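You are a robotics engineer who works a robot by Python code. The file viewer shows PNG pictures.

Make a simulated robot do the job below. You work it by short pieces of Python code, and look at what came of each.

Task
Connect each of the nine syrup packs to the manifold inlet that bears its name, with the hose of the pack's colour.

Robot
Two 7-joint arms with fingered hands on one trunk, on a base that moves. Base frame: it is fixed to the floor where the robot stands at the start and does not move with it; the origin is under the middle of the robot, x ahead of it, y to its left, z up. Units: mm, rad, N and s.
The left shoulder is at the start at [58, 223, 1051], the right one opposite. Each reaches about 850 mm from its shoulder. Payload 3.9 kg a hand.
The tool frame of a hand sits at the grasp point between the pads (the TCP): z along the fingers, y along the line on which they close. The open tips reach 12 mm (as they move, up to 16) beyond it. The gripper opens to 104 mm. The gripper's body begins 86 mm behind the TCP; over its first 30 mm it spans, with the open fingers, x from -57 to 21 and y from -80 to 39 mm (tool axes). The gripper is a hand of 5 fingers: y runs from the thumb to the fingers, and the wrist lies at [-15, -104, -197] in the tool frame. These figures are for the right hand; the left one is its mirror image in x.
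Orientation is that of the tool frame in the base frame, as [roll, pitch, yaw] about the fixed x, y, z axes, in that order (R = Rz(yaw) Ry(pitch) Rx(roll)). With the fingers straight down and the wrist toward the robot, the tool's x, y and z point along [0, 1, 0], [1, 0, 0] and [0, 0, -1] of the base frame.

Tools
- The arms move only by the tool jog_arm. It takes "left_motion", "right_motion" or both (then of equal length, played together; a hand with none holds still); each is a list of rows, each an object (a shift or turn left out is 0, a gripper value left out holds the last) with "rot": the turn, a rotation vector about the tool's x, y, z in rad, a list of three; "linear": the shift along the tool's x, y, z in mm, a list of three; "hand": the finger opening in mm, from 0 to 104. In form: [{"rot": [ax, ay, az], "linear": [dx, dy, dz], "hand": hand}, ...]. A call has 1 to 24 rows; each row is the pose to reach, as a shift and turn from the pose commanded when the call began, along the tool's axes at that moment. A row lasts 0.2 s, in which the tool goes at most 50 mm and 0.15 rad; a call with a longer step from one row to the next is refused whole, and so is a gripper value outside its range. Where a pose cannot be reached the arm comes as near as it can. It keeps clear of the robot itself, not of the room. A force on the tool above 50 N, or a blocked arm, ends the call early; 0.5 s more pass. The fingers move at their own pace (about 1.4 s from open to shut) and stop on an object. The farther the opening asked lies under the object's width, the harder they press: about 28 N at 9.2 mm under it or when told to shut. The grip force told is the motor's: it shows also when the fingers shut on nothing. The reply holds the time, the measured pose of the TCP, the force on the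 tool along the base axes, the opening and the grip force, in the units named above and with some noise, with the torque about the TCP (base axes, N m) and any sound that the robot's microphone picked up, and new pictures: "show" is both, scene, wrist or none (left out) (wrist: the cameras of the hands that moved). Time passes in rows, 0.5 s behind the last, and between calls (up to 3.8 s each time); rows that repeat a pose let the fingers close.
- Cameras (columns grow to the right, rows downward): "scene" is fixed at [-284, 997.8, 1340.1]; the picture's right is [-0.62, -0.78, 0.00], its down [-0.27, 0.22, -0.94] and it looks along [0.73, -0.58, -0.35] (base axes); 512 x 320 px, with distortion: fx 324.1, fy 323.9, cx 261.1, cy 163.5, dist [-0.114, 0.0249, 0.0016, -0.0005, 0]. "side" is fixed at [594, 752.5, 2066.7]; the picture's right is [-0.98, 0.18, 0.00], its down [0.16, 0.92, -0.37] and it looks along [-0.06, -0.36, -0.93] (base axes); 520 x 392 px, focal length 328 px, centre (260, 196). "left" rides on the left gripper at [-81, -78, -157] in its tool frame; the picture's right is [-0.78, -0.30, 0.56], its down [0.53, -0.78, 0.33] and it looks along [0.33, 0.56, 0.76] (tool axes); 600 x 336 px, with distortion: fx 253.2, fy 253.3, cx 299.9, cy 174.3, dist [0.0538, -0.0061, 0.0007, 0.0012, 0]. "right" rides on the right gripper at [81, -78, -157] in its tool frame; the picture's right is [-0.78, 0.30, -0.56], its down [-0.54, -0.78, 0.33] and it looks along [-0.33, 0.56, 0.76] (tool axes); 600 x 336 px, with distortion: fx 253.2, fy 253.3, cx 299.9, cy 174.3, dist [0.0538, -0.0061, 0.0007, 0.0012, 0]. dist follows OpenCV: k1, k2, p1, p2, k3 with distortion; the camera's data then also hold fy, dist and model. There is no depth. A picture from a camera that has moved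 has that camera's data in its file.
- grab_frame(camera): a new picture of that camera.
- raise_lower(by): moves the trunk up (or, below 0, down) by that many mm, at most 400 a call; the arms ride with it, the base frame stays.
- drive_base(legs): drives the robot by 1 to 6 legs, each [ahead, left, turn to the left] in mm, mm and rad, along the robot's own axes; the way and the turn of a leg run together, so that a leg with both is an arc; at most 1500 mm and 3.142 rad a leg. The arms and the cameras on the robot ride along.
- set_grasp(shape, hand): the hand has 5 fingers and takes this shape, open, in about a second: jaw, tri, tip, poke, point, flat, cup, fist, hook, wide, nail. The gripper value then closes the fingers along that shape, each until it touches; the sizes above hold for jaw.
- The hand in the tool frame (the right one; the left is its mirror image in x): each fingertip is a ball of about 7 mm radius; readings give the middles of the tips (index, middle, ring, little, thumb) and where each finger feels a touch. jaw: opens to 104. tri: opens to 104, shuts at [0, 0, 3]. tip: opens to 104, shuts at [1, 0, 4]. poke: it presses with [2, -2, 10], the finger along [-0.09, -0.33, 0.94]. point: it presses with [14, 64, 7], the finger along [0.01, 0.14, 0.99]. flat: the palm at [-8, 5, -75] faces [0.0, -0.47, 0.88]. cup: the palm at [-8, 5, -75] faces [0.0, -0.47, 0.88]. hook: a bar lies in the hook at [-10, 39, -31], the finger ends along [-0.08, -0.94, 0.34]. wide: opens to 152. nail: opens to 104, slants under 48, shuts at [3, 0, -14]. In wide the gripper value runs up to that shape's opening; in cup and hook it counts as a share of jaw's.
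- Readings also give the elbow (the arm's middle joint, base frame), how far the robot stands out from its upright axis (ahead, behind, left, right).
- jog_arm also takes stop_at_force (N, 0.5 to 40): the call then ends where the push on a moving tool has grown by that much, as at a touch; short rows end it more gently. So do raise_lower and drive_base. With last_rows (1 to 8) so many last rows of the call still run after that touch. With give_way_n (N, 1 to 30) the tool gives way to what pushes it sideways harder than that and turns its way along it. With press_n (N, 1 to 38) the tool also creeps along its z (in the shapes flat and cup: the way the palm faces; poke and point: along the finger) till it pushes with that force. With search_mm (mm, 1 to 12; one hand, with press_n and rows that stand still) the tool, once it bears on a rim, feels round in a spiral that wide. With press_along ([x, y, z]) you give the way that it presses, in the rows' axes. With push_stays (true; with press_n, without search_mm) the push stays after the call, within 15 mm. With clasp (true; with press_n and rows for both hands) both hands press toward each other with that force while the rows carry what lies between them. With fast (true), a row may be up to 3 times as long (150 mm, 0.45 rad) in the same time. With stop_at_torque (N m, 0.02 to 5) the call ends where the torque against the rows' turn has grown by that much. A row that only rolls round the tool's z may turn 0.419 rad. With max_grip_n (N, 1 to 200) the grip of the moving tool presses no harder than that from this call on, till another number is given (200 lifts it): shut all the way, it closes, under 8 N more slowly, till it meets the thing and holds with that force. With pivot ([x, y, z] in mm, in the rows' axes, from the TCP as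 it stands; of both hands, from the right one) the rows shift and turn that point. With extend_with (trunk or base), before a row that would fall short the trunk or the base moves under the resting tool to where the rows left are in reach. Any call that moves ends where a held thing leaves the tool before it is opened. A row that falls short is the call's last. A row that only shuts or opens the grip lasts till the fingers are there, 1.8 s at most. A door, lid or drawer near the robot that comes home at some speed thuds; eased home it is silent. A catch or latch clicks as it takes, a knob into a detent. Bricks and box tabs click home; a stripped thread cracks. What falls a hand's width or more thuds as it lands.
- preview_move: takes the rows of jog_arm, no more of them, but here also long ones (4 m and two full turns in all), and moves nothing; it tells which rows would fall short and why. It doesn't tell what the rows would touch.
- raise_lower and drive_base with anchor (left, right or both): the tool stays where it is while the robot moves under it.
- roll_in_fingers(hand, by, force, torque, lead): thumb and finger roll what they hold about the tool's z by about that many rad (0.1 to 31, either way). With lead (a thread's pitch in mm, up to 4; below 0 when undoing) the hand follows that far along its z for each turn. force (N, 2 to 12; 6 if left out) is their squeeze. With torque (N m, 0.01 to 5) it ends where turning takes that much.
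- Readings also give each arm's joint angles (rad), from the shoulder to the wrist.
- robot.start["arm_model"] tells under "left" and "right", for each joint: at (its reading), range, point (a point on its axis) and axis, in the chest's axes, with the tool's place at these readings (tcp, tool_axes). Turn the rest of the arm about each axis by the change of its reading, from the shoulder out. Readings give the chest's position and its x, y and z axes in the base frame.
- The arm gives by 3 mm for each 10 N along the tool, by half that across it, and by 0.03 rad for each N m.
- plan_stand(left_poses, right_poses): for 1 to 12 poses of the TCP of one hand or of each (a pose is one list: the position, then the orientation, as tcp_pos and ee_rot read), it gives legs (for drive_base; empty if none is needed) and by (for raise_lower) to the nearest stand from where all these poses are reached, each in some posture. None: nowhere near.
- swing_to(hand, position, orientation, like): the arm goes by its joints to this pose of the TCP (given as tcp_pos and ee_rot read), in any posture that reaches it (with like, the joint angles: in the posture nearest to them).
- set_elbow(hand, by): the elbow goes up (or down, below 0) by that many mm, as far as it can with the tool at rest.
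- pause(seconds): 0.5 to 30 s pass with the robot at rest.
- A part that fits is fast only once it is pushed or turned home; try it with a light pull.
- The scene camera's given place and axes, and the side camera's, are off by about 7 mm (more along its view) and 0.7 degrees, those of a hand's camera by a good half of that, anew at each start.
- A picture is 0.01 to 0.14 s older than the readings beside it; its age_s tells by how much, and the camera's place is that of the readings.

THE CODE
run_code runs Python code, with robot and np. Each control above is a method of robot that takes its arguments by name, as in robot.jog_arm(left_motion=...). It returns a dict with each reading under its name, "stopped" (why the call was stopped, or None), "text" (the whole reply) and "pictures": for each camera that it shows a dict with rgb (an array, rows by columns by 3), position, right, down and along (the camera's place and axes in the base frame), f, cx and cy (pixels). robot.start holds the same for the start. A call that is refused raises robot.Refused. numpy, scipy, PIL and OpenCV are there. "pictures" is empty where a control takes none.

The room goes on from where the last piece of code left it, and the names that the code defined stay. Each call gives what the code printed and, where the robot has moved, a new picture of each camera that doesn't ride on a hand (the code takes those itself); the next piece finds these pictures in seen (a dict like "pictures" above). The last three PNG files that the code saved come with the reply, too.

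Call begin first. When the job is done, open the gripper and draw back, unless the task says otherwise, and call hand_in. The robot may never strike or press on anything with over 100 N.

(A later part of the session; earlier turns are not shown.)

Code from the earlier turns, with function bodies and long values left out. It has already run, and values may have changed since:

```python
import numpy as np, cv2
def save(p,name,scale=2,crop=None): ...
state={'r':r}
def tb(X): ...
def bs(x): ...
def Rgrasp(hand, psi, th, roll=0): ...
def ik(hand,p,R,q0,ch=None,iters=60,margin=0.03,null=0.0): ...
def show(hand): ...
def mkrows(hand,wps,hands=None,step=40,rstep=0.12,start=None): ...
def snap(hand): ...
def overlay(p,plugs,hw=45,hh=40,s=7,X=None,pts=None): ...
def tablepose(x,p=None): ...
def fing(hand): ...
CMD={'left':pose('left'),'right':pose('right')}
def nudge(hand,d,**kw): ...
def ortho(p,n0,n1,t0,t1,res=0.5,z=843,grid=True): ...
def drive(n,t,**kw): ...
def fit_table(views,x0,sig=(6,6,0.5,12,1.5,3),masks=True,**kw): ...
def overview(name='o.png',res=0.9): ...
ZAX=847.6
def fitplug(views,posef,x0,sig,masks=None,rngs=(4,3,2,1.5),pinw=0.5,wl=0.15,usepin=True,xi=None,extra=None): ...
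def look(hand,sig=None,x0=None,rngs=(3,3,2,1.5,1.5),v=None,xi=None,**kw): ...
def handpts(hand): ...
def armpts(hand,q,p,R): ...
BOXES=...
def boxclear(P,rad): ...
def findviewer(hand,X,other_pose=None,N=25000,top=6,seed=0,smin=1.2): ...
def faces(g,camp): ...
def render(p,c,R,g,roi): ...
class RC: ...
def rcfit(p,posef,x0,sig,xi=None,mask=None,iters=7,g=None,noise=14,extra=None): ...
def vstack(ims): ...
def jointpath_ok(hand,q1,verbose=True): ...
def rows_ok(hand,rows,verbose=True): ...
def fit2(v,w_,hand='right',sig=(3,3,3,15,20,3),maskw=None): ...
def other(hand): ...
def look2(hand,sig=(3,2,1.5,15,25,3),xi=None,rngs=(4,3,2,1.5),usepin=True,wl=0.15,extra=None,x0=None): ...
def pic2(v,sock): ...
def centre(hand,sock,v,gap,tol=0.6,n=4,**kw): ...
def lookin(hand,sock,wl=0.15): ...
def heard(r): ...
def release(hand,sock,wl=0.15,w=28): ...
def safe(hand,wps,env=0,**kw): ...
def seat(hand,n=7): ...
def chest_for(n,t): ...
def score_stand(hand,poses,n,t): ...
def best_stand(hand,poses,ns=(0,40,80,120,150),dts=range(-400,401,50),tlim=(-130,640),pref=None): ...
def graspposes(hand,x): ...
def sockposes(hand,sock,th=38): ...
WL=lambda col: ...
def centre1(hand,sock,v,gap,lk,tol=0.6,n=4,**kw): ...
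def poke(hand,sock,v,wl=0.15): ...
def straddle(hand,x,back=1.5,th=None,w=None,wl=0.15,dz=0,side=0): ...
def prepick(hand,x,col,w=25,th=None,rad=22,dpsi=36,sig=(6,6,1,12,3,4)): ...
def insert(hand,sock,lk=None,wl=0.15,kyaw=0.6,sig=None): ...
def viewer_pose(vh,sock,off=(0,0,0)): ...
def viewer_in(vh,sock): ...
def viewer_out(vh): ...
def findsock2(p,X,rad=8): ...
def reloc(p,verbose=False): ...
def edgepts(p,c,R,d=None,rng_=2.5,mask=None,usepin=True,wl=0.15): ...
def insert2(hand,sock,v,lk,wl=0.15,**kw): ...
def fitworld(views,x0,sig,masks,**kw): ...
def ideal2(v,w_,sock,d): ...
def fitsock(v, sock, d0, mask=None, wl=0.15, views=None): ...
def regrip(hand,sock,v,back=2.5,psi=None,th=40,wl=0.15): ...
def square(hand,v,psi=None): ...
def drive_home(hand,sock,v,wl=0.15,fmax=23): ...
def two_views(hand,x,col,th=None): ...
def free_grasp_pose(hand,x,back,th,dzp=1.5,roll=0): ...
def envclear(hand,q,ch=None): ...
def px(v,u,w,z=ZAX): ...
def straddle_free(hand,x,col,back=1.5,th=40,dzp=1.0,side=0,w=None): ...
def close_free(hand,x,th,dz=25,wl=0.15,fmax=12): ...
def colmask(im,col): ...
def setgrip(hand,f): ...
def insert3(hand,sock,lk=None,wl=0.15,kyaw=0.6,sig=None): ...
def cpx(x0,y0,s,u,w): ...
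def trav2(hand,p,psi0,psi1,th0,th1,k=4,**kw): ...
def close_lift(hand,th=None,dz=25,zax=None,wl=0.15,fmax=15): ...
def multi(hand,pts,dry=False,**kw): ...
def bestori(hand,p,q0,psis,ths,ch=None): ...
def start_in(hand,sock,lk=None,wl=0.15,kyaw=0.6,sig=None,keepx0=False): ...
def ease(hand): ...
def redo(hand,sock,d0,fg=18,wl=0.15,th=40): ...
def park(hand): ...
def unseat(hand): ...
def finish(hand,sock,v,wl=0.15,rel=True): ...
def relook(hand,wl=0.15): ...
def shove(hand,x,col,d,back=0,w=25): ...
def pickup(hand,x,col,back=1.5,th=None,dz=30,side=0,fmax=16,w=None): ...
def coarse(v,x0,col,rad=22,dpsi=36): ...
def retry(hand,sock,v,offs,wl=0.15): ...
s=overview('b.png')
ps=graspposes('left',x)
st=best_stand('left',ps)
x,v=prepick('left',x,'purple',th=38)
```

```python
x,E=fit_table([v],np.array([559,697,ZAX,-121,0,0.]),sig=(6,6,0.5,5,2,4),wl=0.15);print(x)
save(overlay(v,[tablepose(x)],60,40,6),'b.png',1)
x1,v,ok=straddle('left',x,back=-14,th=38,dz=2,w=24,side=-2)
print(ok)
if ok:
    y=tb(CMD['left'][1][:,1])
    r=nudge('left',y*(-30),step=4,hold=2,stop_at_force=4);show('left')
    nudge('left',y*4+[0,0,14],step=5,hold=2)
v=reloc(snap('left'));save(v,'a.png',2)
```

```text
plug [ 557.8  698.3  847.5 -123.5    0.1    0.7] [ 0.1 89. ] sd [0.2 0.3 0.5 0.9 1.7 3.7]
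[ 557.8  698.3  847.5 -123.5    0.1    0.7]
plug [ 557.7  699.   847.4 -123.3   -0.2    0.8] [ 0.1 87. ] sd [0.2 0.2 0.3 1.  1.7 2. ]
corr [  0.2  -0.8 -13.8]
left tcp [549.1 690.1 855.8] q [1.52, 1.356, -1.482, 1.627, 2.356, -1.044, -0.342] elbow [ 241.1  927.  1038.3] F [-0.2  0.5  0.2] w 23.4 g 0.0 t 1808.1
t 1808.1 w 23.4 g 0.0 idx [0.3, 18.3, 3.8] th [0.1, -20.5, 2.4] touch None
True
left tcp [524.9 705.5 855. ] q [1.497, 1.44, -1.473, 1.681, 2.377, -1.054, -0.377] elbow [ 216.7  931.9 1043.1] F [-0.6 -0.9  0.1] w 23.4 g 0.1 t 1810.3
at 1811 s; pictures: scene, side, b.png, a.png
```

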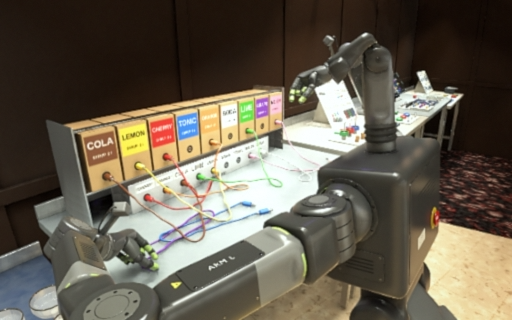

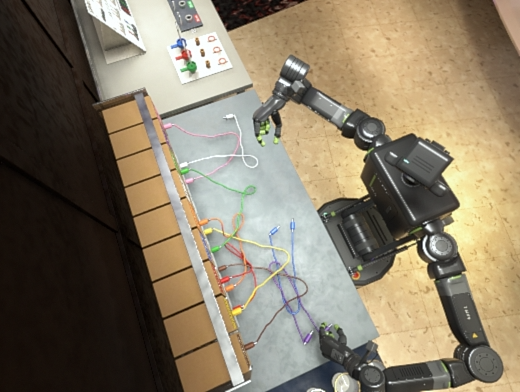

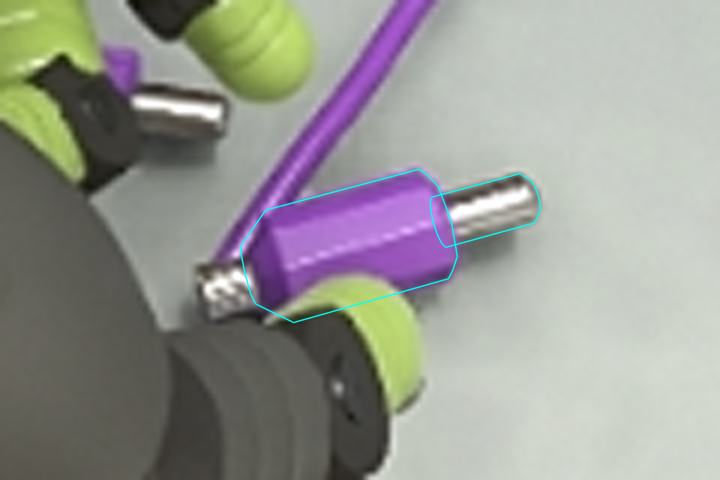

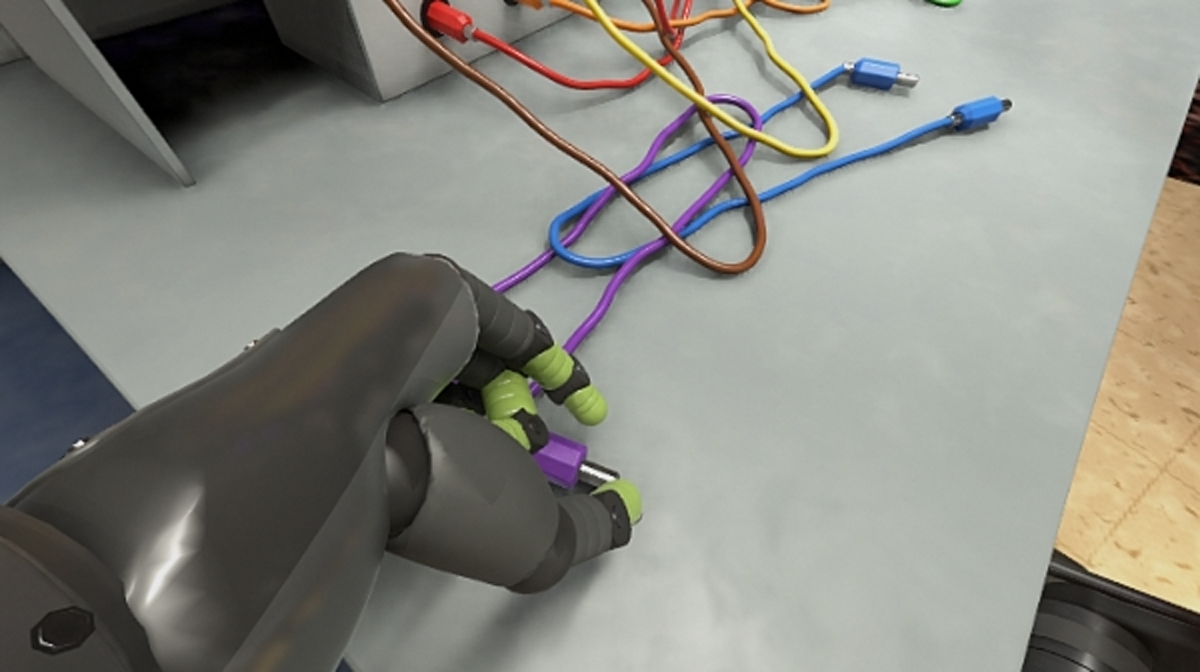

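```python
print(px(v,560/2,458/2),px(v,612/2,477/2))
c=px(v,557/2,457/2)
x=np.array([c[0],c[1],ZAX,-158,0,0.])
x,v=prepick('left',x,'purple',th=38,rad=14,dpsi=24);print(x)
save(overlay(v,[tablepose(x)],110,80,5),'a.png',1)
```

```text
[542.4 708.5 847.6] [521.4 701.2 847.6]
left tcp [558.6 732.5 902.5] q [1.677, 1.03, -1.497, 1.075, 2.41, -1.759, -0.799] elbow [ 338.3  876.7 1049. ] F [ 0.7 -0.4  0.1] w 24.7 g 0.1 t 1813.4
coarse [   0.6  544.7  712.  -162. ]
plug [ 544.1  711.9  847.7 -162.3   -1.     0.3] [ 0.1 96. ] sd [0.2 0.4 0.9 1.1 2.2 3.6]
[ 544.1  711.9  847.7 -162.3   -1.     0.3]
at 1813 s; pictures: scene, side, a.png
```

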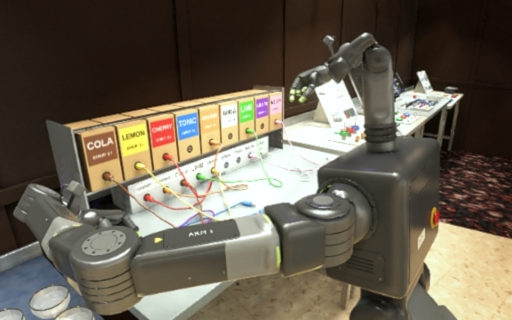

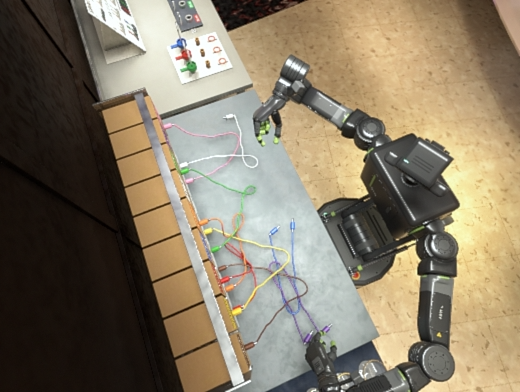

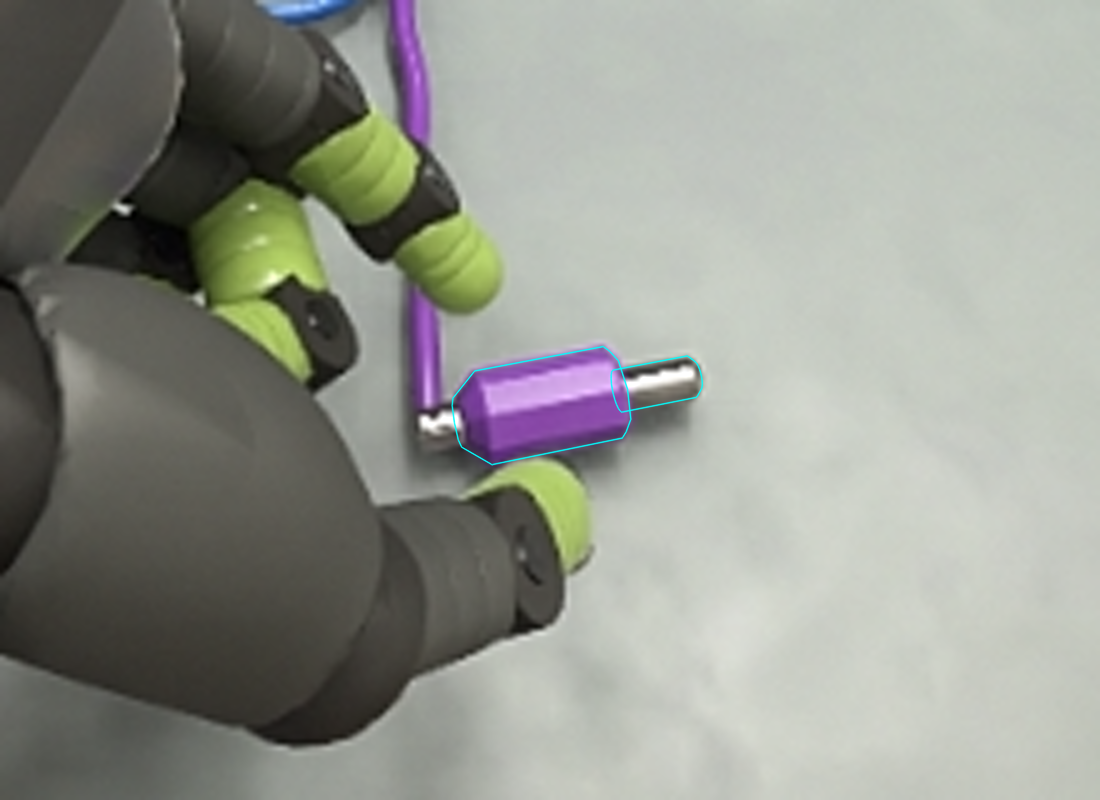

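```python
ok=pickup('left',x,'purple',th=38,dz=20);print(ok);show('left')
```

```text
plug [ 545.9  711.6  847.7 -162.6   -1.1    0.2] [  0.1 114. ] sd [0.2 0.2 0.3 0.8 1.6 1.9]
corr [  1.6  -1.1 -14.1]
STOPPED: stopped in row 7 (left hand): the force on the tool changed by as much as was asked; the commanded pose now lies on the row's line, as far along as the tool got
left tcp [548.2 711.6 854.7] q [1.578, 1.018, -1.489, 1.143, 2.384, -1.693, -0.867] elbow [ 343.   875.5 1029.2] F [0.7 0.1 0.5] w 24.7 g 0.0 t 1817.9
t 1817.9 w 24.7 g 0.0 idx [-0.5, 19.0, 3.9] th [-0.4, -21.1, 3.3] touch [None, None, None, [50.2, 17.2, -38.8], None]
False
left tcp [548.2 711.6 854.7] q [1.578, 1.018, -1.489, 1.143, 2.384, -1.693, -0.867] elbow [ 343.   875.5 1029.2] F [0.7 0.1 0.5] w 24.7 g 0.0 t 1817.9
at 1818 s; pictures: scene, side, a.png
```

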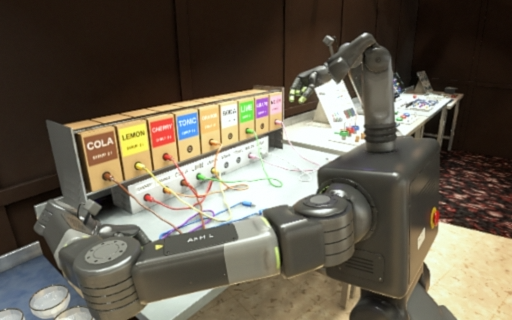

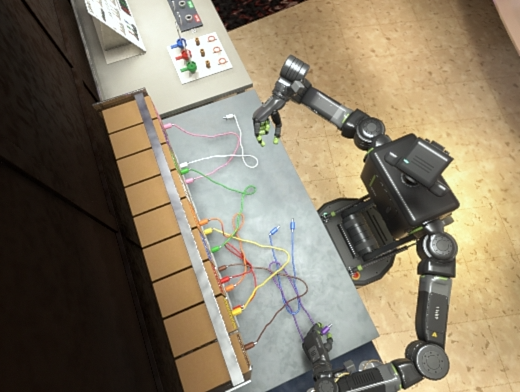

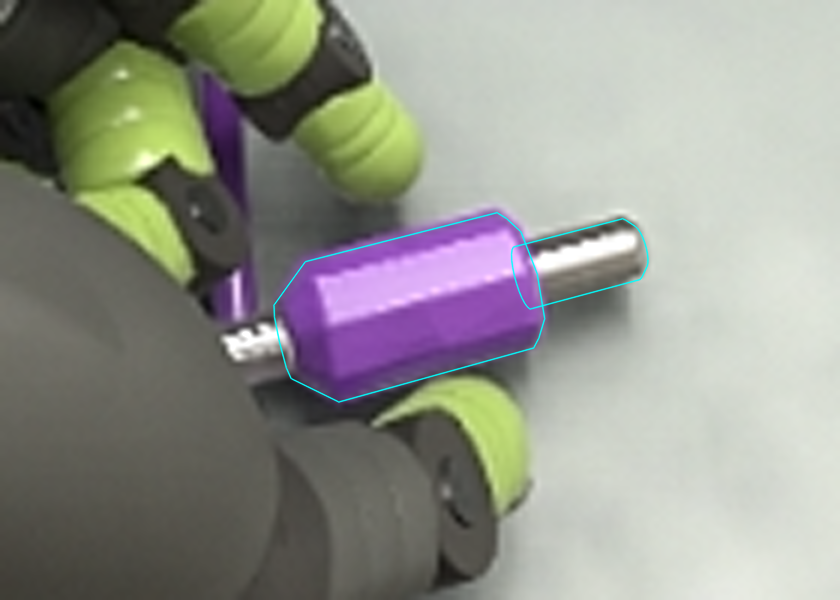

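```python
nudge('left',[0,0,20],step=8)
x=np.array([545.9,711.6,ZAX,-162.6,0,0])
ok=pickup('left',x,'purple',th=29,dz=20);print(ok);show('left')
```

```text
plug [ 545.3  711.4  847.5 -163.4   -0.1    0.1] [  0.1 114. ] sd [0.1 0.2 0.3 0.8 1.6 2. ]
corr [ -1.8  -0.5 -13.8]
left tcp [548.5 711.3 852.6] q [1.573, 1.086, -1.443, 1.288, 2.297, -1.59, -0.894] elbow [ 324.2  888.5 1030.7] F [ 0.1 -0.9  0.2] w 24.7 g 0.0 t 1822.7
t 1822.7 w 24.7 g 0.0 idx [-0.5, 19.0, 3.9] th [-0.4, -21.1, 3.3] touch None
seat z 852.6 F [ 0.4 -0.3  1.3] [None, None, None, None, [5.6, -21.9, 10.9]]
t 1826.4 w 12.8 g 7.5 idx [-0.4, 11.4, 3.6] th [-0.7, -14.9, 3.1] touch [[-0.4, 7.7, 3.5], None, None, None, [-1.0, -9.7, 3.3]]
tool z 851.728659505523 tcp z 852.2
ns 0 inhand [ 1.3 -1.1 -0.9 -2.  10.7  0. ] fit 0.07 86 | tip [516.6 704.6 847.4] yaw -165.5 pitch -0.4
ns 0 inhand [ 1.3 -1.1 -0.9 -2.  10.7  0. ] fit 0.07 86 | tip [516.6 704.6 847.4] yaw -165.5 pitch -0.4
t 1827.5 w 13.1 g 7.4 idx [-0.4, 11.4, 3.6] th [-1.6, -14.8, 2.4] touch [[-1.9, 7.5, 4.2], None, None, None, [-0.6, -9.2, 3.6]]
ns 0 inhand [ 1.2 -1.1 -0.9 -2.  10.9  0. ] fit 0.07 101 | tip [516.1 704.4 867.2] yaw -165.4 pitch -0.3
True
left tcp [547.3 713.3 873.4] q [1.642, 1.1, -1.477, 1.306, 2.321, -1.609, -0.866] elbow [ 322.7  891.2 1038.8] F [ 0.2  0.5 -0.6] w 13.1 g 7.4 t 1827.5
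at 1827 s; pictures: scene, side, a.png
```

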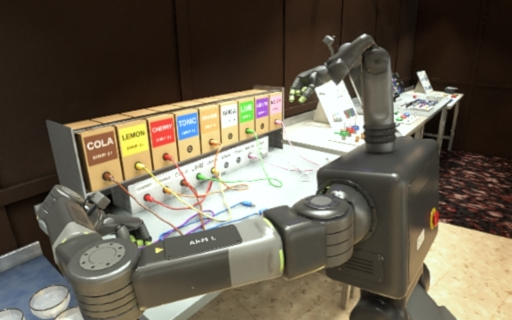

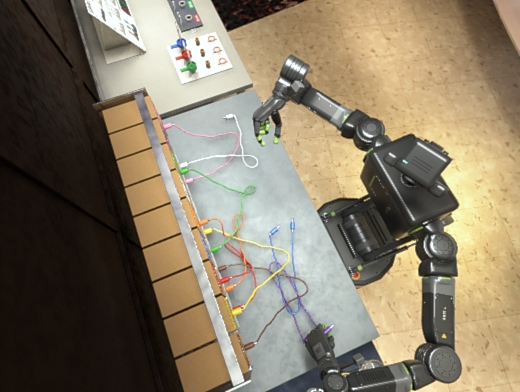

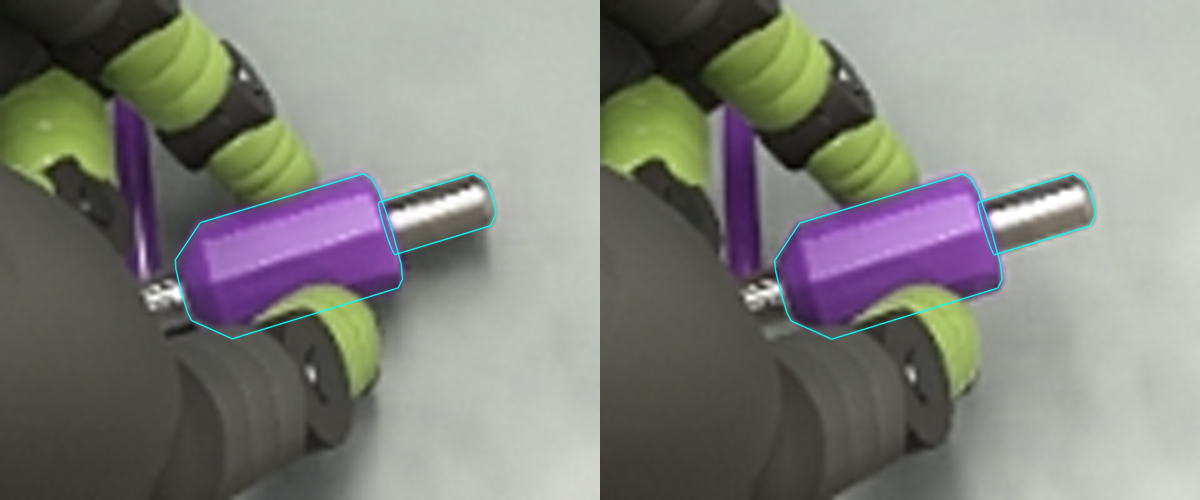

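```python
pts=[(470,660,885,-160,29),(410,545,890,-150,29),(400,410,895,-135,29)]
pts2=[(425,270,900,-115,29),(480,160,895,-100,29),(520,110,885,-95,29)]
print(multi('left',pts+pts2,dry=True))
multi('left',pts,step=20,hold=1,stop_at_force=3);show('left');fing('left')
s=overview('b.png');save(snap('left'),'a.png',2)
```

```text
check: err 0.000 margin 0.09 minJ4 1.47 clear (103, 'glass') qend [1.75, -0.17, -1.6, 1.58, 0.84, -1.23, 2.01]
True
check: err 0.000 margin 0.09 minJ4 1.47 clear (103, 'glass') qend [1.78, 0.95, -1.6, 2.43, 1.45, -0.77, 0.95]
Traceback (most recent call last):
  File "code231", line 4, in <module>
    multi('left',pts,step=20,hold=1,stop_at_force=3);show('left');fing('left')
    ~~~~~^^^^^^^^^^^^^^^^^^^^^^^^^^^^^^^^^^^^^^^^^^^
  File "code136", line 6, in multi
    return safe(hand,wps,**kw)
  File "code70", line 9, in safe
    if not(w<5e-3 and b>env and a>25): raise RuntimeError('unsafe: ikerr %.3f env %.0f arm %.0f %s'%(w,b,a,np.round(q,2).tolist()))
                                       ^^^^^^^^^^^^^^^^^^^^^^^^^^^^^^^^^^^^^^^^^^^^^^^^^^^^^^^^^^^^^^^^^^^^^^^^^^^^^^^^^^^^^^^^^^^^
RuntimeError: unsafe: ikerr 0.000 env -3 arm 331 [1.78, 0.95, -1.6, 2.43, 1.45, -0.77, 0.95]
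at 1827 s; pictures: none, as the robot has not moved
```

```python
print(BOXES)
def why(hand,pts):
    wps=[(bs(p[:3]),Rgrasp(hand,p[3],p[4])) for p in pts];q=np.array(state['r'][hand+'_joint angles'])
    for p,R in mkrows(hand,wps,start=CMD[hand],step=45,rstep=0.2):
        q,e=ik(hand,p,R,q,iters=25);P,rr=armpts(hand,q,p,R);P=tb(P);o=[]
        for k,(lo,hi) in BOXES.items():
            d=np.linalg.norm(np.maximum(0,np.maximum(np.array(lo)-P,P-np.array(hi))),axis=1)-rr;o.append((round(d.min()),k,int(d.argmin())))
        print(np.round(tb(p)),round(e,3),min(o),len(P))
why('left',pts);print(handpts('left'))
```

```text
{'table': ([378, -350, 0], [1100, 790, 865]), 'rack': ([780, -260, 0], [1100, 720, 1040]), 'rack2': ([812, -260, 0], [1100, 720, 1135]), 'glass': ([380, 795, 0], [1100, 1500, 860]), 'rtable': ([380, -1500, 0], [1100, -360, 880]), 'bottles': ([450, -1500, 0], [1100, -430, 1010])}
[522. 695. 876.] 0.0 (-3, 'table', 1) 22
[496. 677. 880.] 0.0 (2, 'table', 1) 22
[470. 660. 885.] 0.0 (6, 'table', 1) 22
[450. 622. 887.] 0.0 (8, 'table', 1) 22
[430. 583. 888.] 0.0 (10, 'table', 1) 22
[410. 545. 890.] 0.0 (11, 'table', 1) 22
[407. 511. 891.] 0.0 (13, 'table', 1) 22
[405. 477. 892.] 0.0 (14, 'table', 1) 22
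[402. 444. 894.] 0.0 (15, 'table', 1) 22
[400. 410. 895.] 0.0 (16, 'table', 1) 22
(array([[   0.,   20.,    3.],
       [   0.,  -20.,    3.],
       [   0.,   35.,  -30.],
       [  25.,   25.,  -40.],
       [  42.,   20.,  -50.],
       [  15.,   20.,  -75.],
       [   5.,  -35.,  -45.],
       [  12.,  -25.,  -85.],
       [  15.,  -45., -120.],
       [  15.,  -71., -153.],
       [  15., -104., -197.],
       [ -88.,  -88., -170.],
       [ -40.,  -80., -165.]]), array([10., 11., 14., 20., 16., 36., 20., 40., 40., 42., 55., 32., 20.]))
at 1827 s; pictures: none, as the robot has not moved
```

```python
nudge('left',[0,0,10],step=8)
multi('left',pts,step=20,hold=1,stop_at_force=3);show('left');fing('left')
s=overview('b.png');save(snap('left'),'a.png',2)
```

```text
check: err 0.000 margin 0.09 minJ4 1.47 clear (110, 'glass') qend [1.78, 0.95, -1.59, 2.43, 1.45, -0.77, 0.95]
left tcp [401.5 411.1 896.5] q [1.766, 0.951, -1.576, 2.423, 1.464, -0.78, 0.939] elbow [ 360.2  861.1 1059. ] F [-0.2 -0.1  0.9] w 14.0 g 7.1 t 1843.8
t 1843.8 w 14.0 g 7.1 idx [-0.4, 11.4, 3.6] th [-0.9, -15.1, 2.5] touch [[-0.8, 7.2, 4.0], None, None, None, [-1.0, -10.3, 3.1]]
at 1844 s; pictures: scene, side, b.png, a.png
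```

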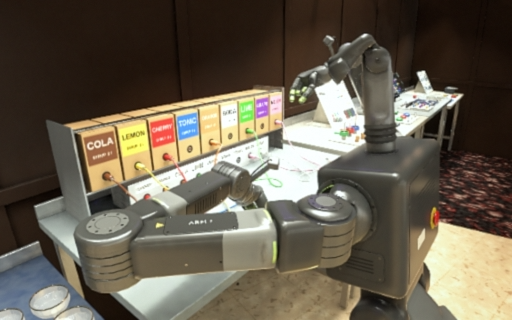

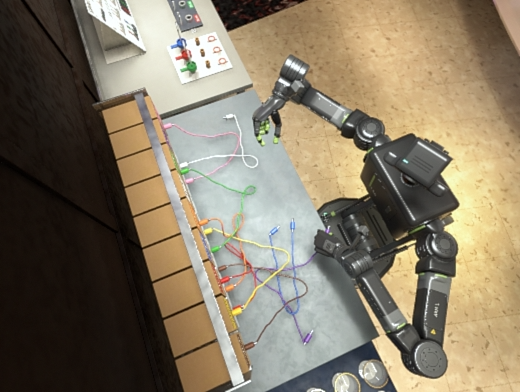

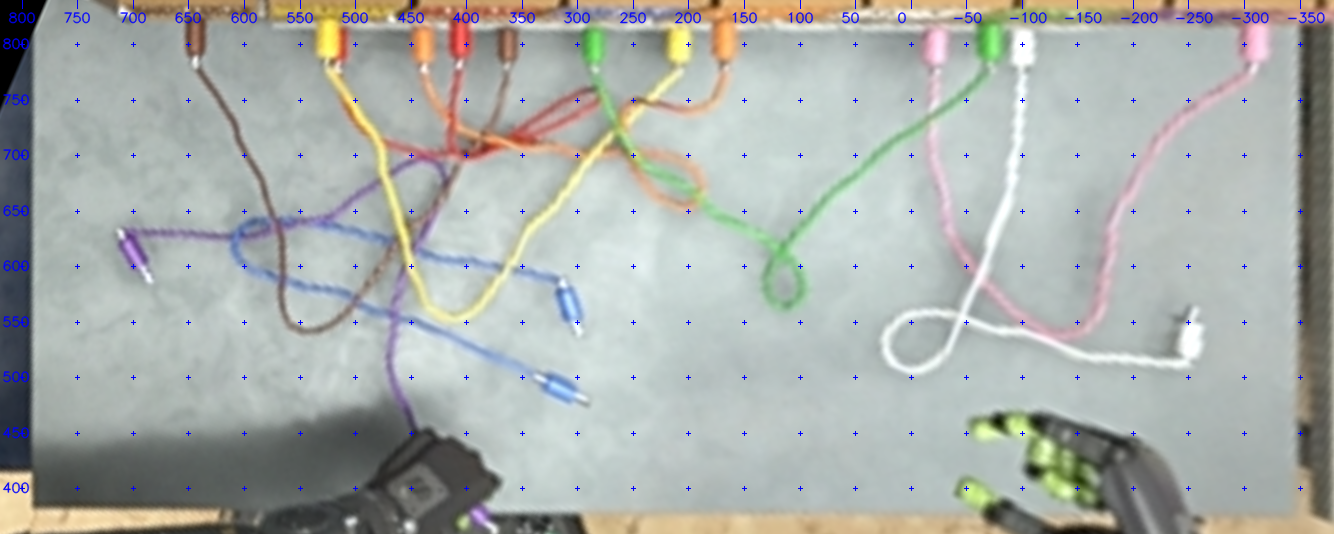

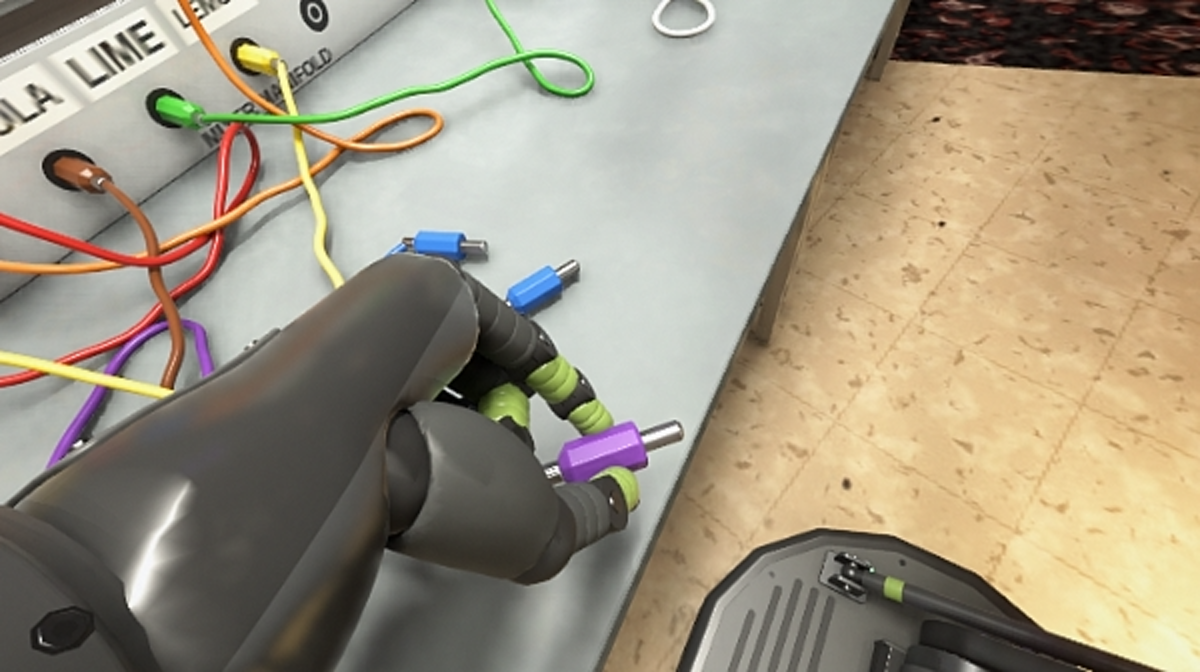

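```python
multi('left',[(410,270,900,-115,29),(440,160,895,-100,29),(470,100,885,-100,29)],step=15,hold=1,stop_at_force=3);show('left');fing('left')
s=overview('b.png');vr=snap('right');save(vr,'a.png',2)
```

```text
check: err 0.000 margin 0.08 minJ4 1.68 clear (122, 'table') qend [1.74, -0.2, -1.59, 1.68, 0.82, -1.26, 2.03]
left tcp [469.6  98.1 883.5] q [1.71, -0.202, -1.571, 1.669, 0.805, -1.274, 2.0] elbow [ 463.   520.8 1049.4] F [-0.  -0.9 -0.8] w 13.1 g 6.8 t 1857.6
t 1857.6 w 13.1 g 6.8 idx [-0.9, 13.4, 3.5] th [-1.4, -14.0, 1.9] touch [[0.4, 8.2, 3.7], None, None, None, [-1.8, -7.5, 3.0]]
at 1858 s; pictures: scene, side, b.png, a.png
```

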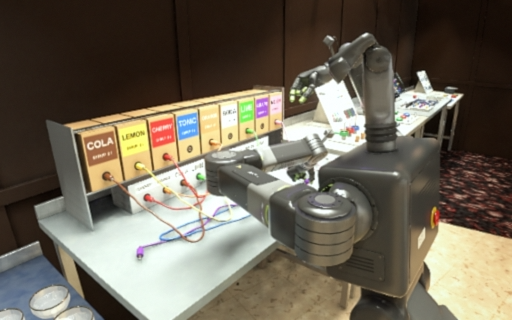

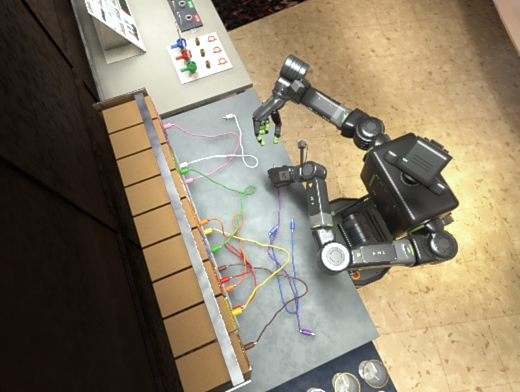

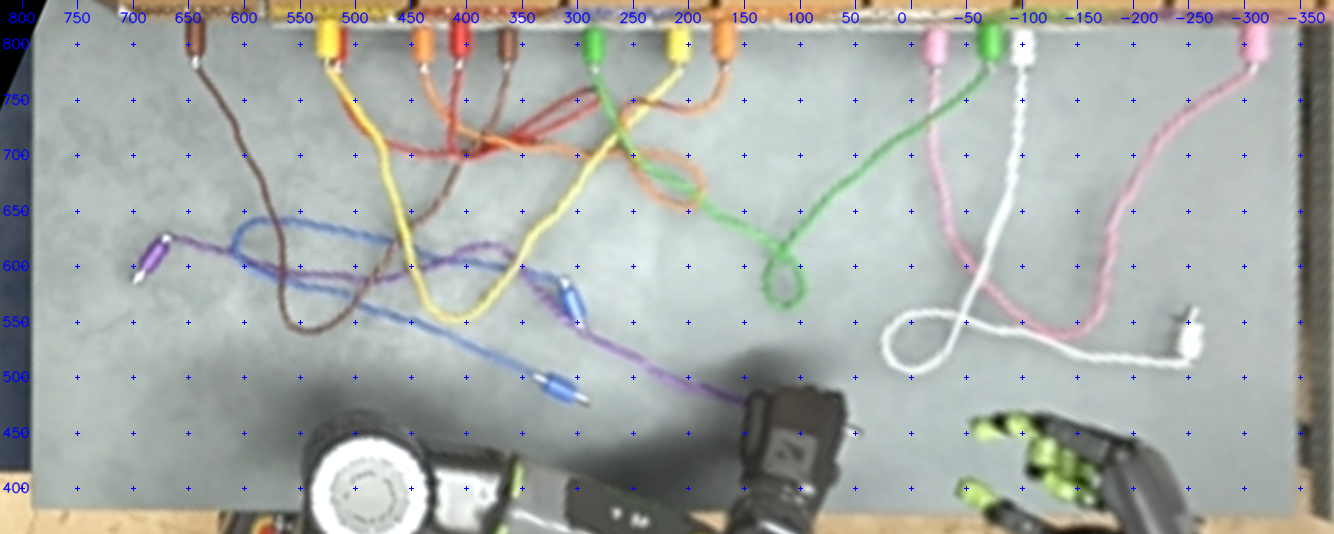

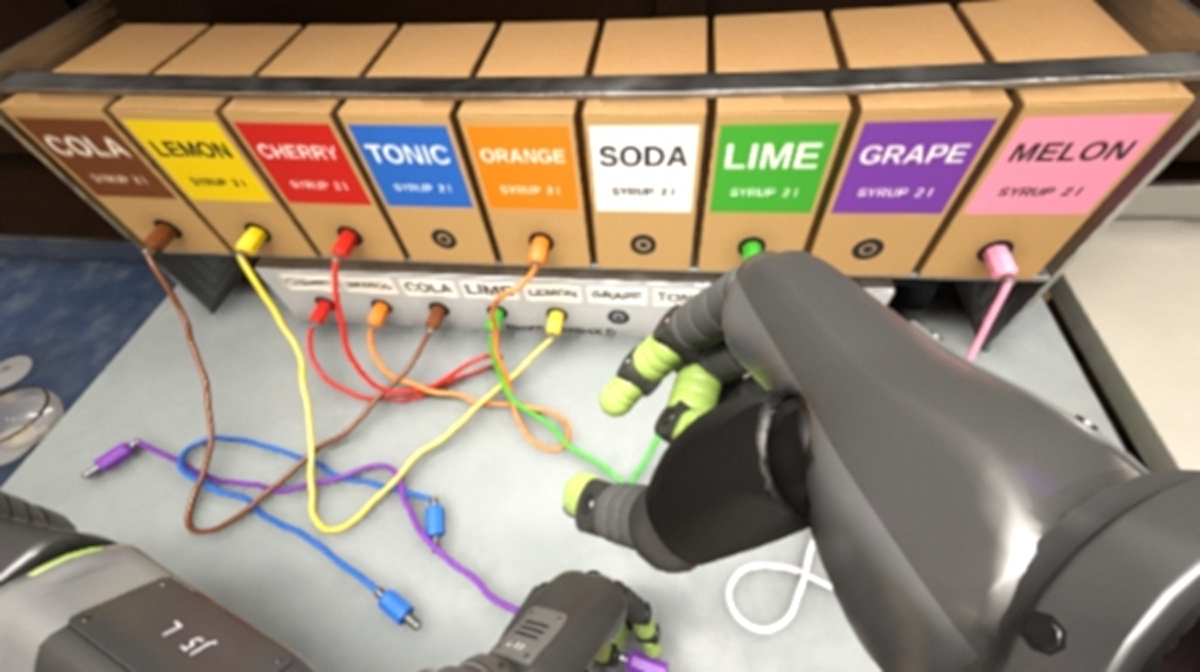

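```python
drive(85,280,stop_at_force=3);show('left');fing('left')
s=overview('b.png');vr=snap('right');save(vr,'a.png',2)
```

```text
base [ 83.  280.5   0. ] -1.3
left tcp [468.2  -8.6 883.6] q [1.71, -0.201, -1.571, 1.67, 0.803, -1.274, 2.002] elbow [ 463.1  411.3 1047.8] F [-0.5  0.9 -0.5] w 12.2 g 7.2 t 1860.5
t 1860.5 w 12.2 g 7.2 idx [-1.2, 13.0, 3.9] th [-1.4, -14.0, 1.9] touch [[-0.7, 8.2, 4.2], None, None, None, [-0.8, -8.4, 2.7]]
at 1861 s; pictures: scene, side, b.png, a.png
```

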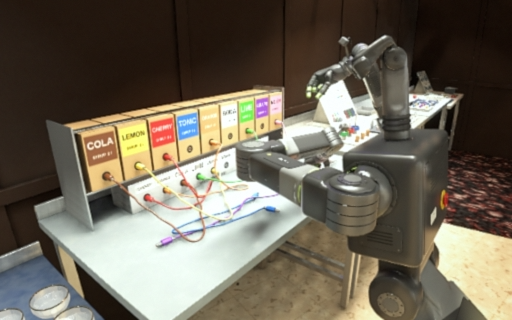

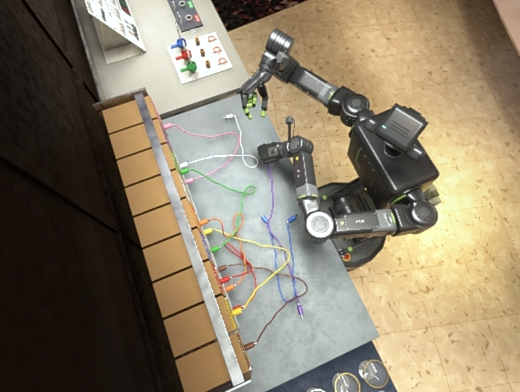

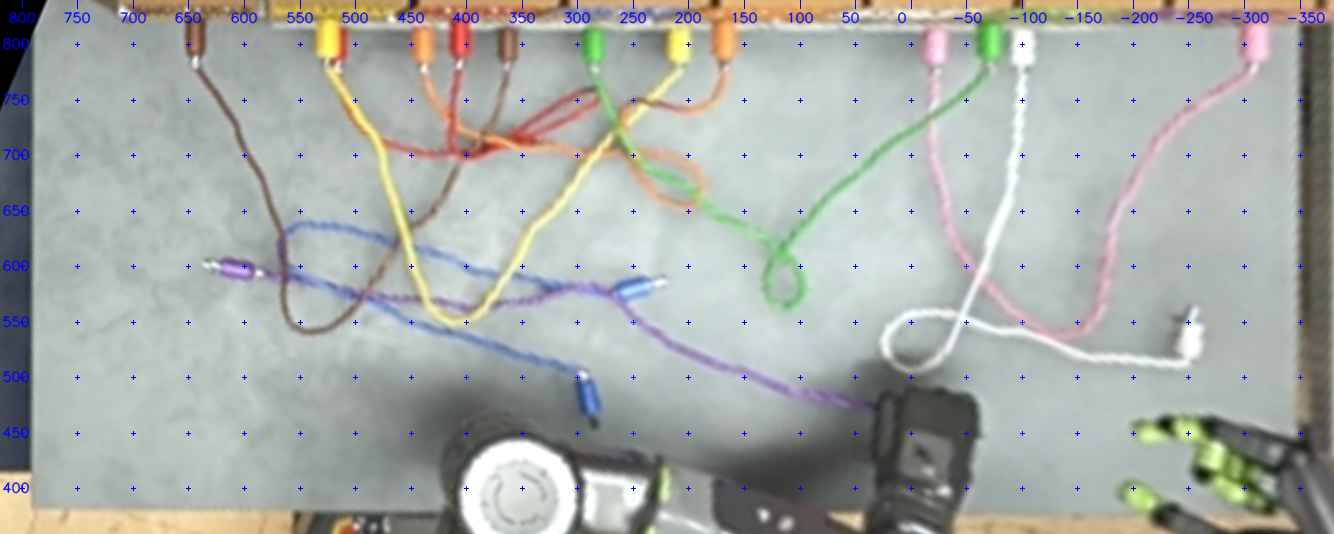

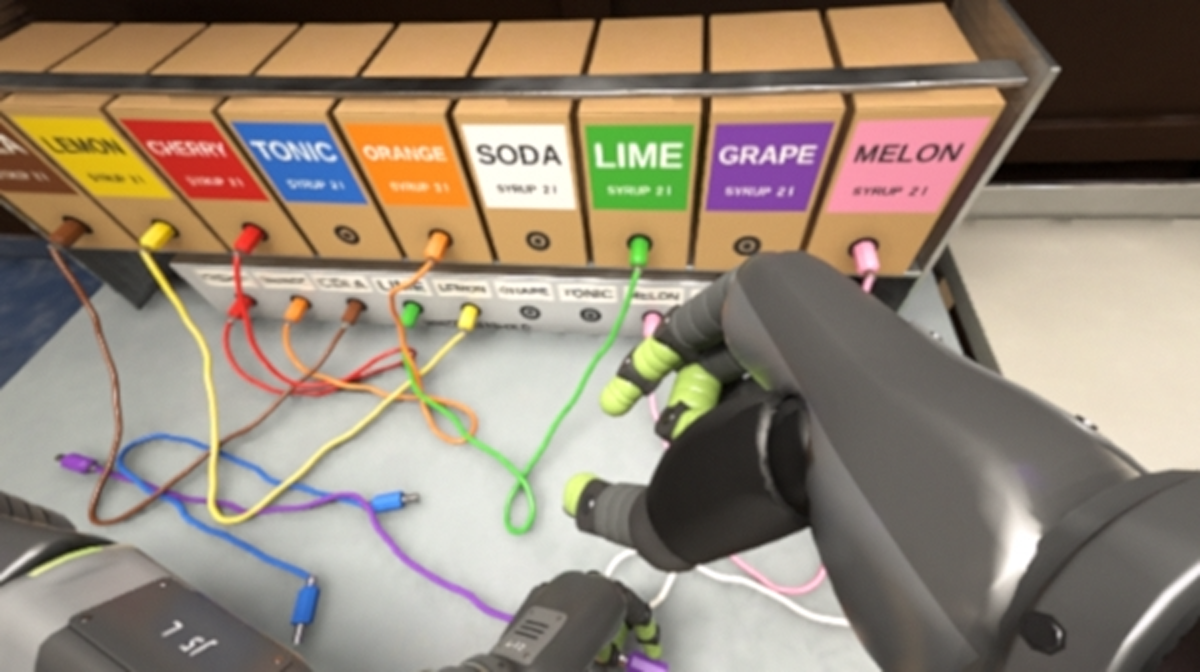

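```python
print(multi('left',[(440,0,1000,-100,35),(420,40,1130,-100,48)],dry=True))
multi('left',[(440,0,1000,-100,35),(420,40,1130,-100,48)],step=15,hold=1,stop_at_force=3);show('left');show('right');fing('left')
s=overview('b.png');vr=snap('right');save(vr,'a.png',2)
```

```text
check: err 0.000 margin 0.22 minJ4 1.72 clear (147, 'table') qend [1.94, -0.03, -1.07, 1.9, 1.07, -1.43, 2.09]
True
check: err 0.000 margin 0.22 minJ4 1.72 clear (147, 'table') qend [1.94, -0.03, -1.07, 1.9, 1.07, -1.43, 2.09]
left tcp [ 421.2   40.1 1130. ] q [2.281, 0.084, -1.375, 1.892, 1.265, -1.075, 2.25] elbow [ 427.3  505.7 1228.1] F [ 0.5 -0.1  0.4] w 13.5 g 7.1 t 1871.9
right tcp [ 512.8    8.7 1169.7] q [1.602, 1.075, -0.379, 1.925, 1.632, -1.73, 1.225] elbow [ 292.9 -233.8 1054. ] F [-0.4  0.6 -0.1] w 23.1 g 0.1 t 1871.9
t 1871.9 w 13.5 g 7.1 idx [-1.1, 12.3, 3.9] th [-2.8, -15.3, 1.9] touch [[-0.2, 7.3, 3.4], None, None, None, [-2.3, -8.3, 3.3]]
at 1872 s; pictures: scene, side, b.png, a.png
```

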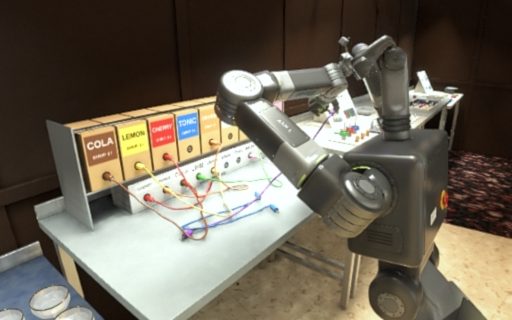

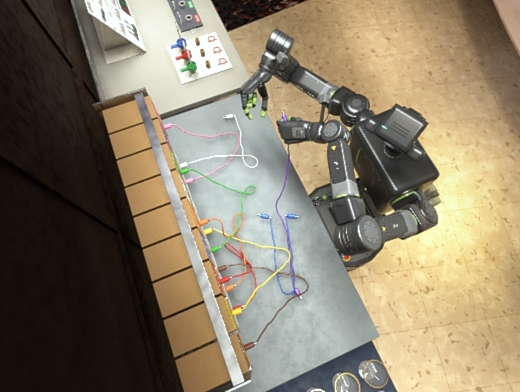

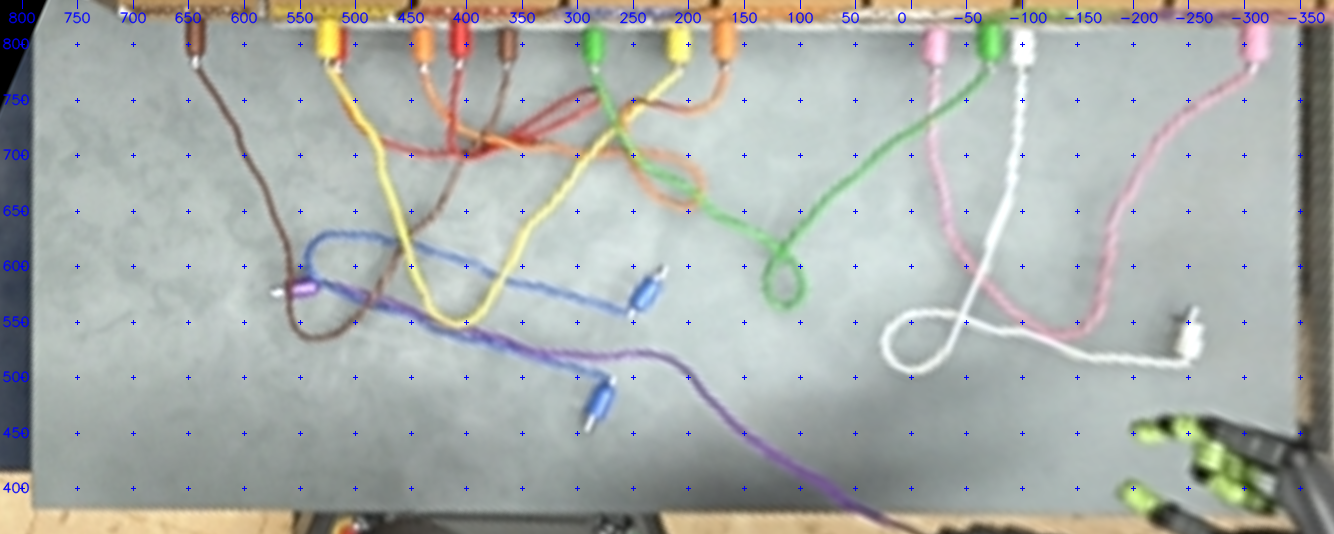

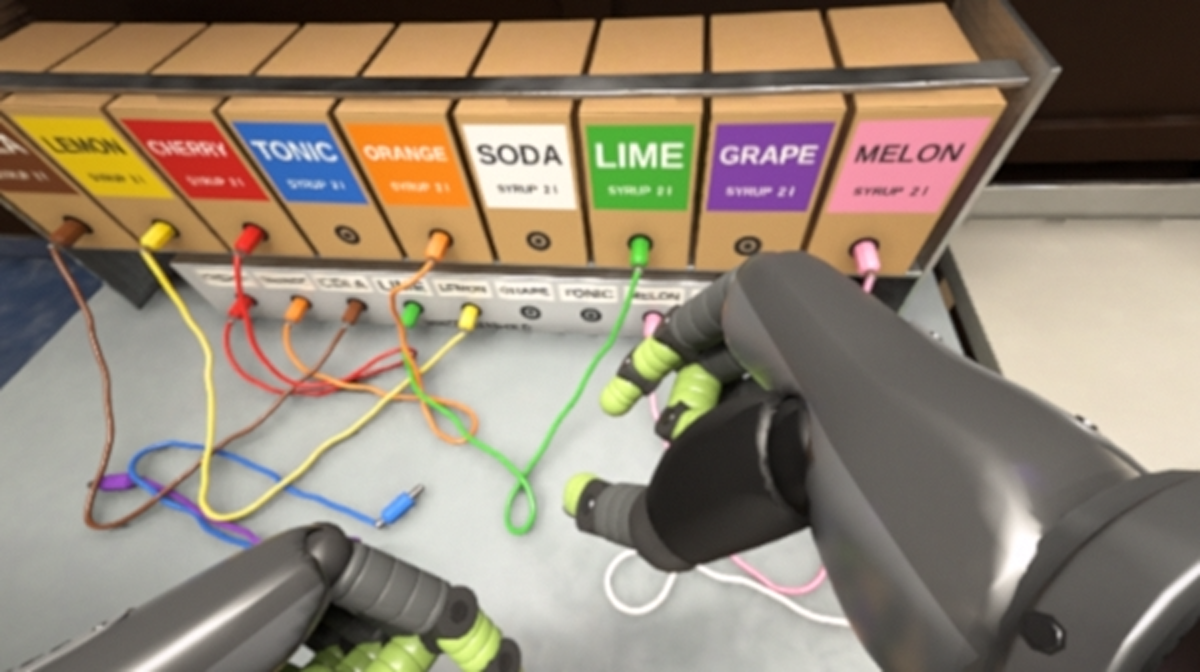

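```python
nudge('right',[10,-130,0],step=20,stop_at_force=4);show('right')
multi('left',[(420,40,1200,-100,56),(420,40,1270,-98,64)],step=12,hold=1,stop_at_force=3);show('left');fing('left')
s=overview('b.png');vr=snap('right');save(vr,'a.png',2)
```

```text
right tcp [ 524.7 -122.3 1170.8] q [1.522, 1.213, -0.29, 1.593, 1.682, -1.761, 0.812] elbow [ 248.8 -250.  1049. ] F [ 0.4 -0.7 -0.1] w 23.1 g 0.1 t 1877.7
check: err 0.000 margin 0.52 minJ4 1.75 clear (249, 'table') qend [2.35, 0.13, -1.2, 1.75, 1.33, -1.04, 2.28]
left tcp [ 421.5   39.2 1270.4] q [2.347, 0.12, -1.19, 1.737, 1.33, -1.049, 2.274] elbow [ 408.1  519.6 1252.9] F [-0.5  0.1 -0.7] w 10.2 g 6.9 t 1883.8
t 1883.8 w 10.2 g 6.9 idx [-1.1, 12.3, 3.9] th [-0.9, -13.9, 3.5] touch [[-0.7, 7.8, 4.1], None, None, None, [-0.7, -9.3, 2.8]]
at 1884 s; pictures: scene, side, b.png, a.png
```

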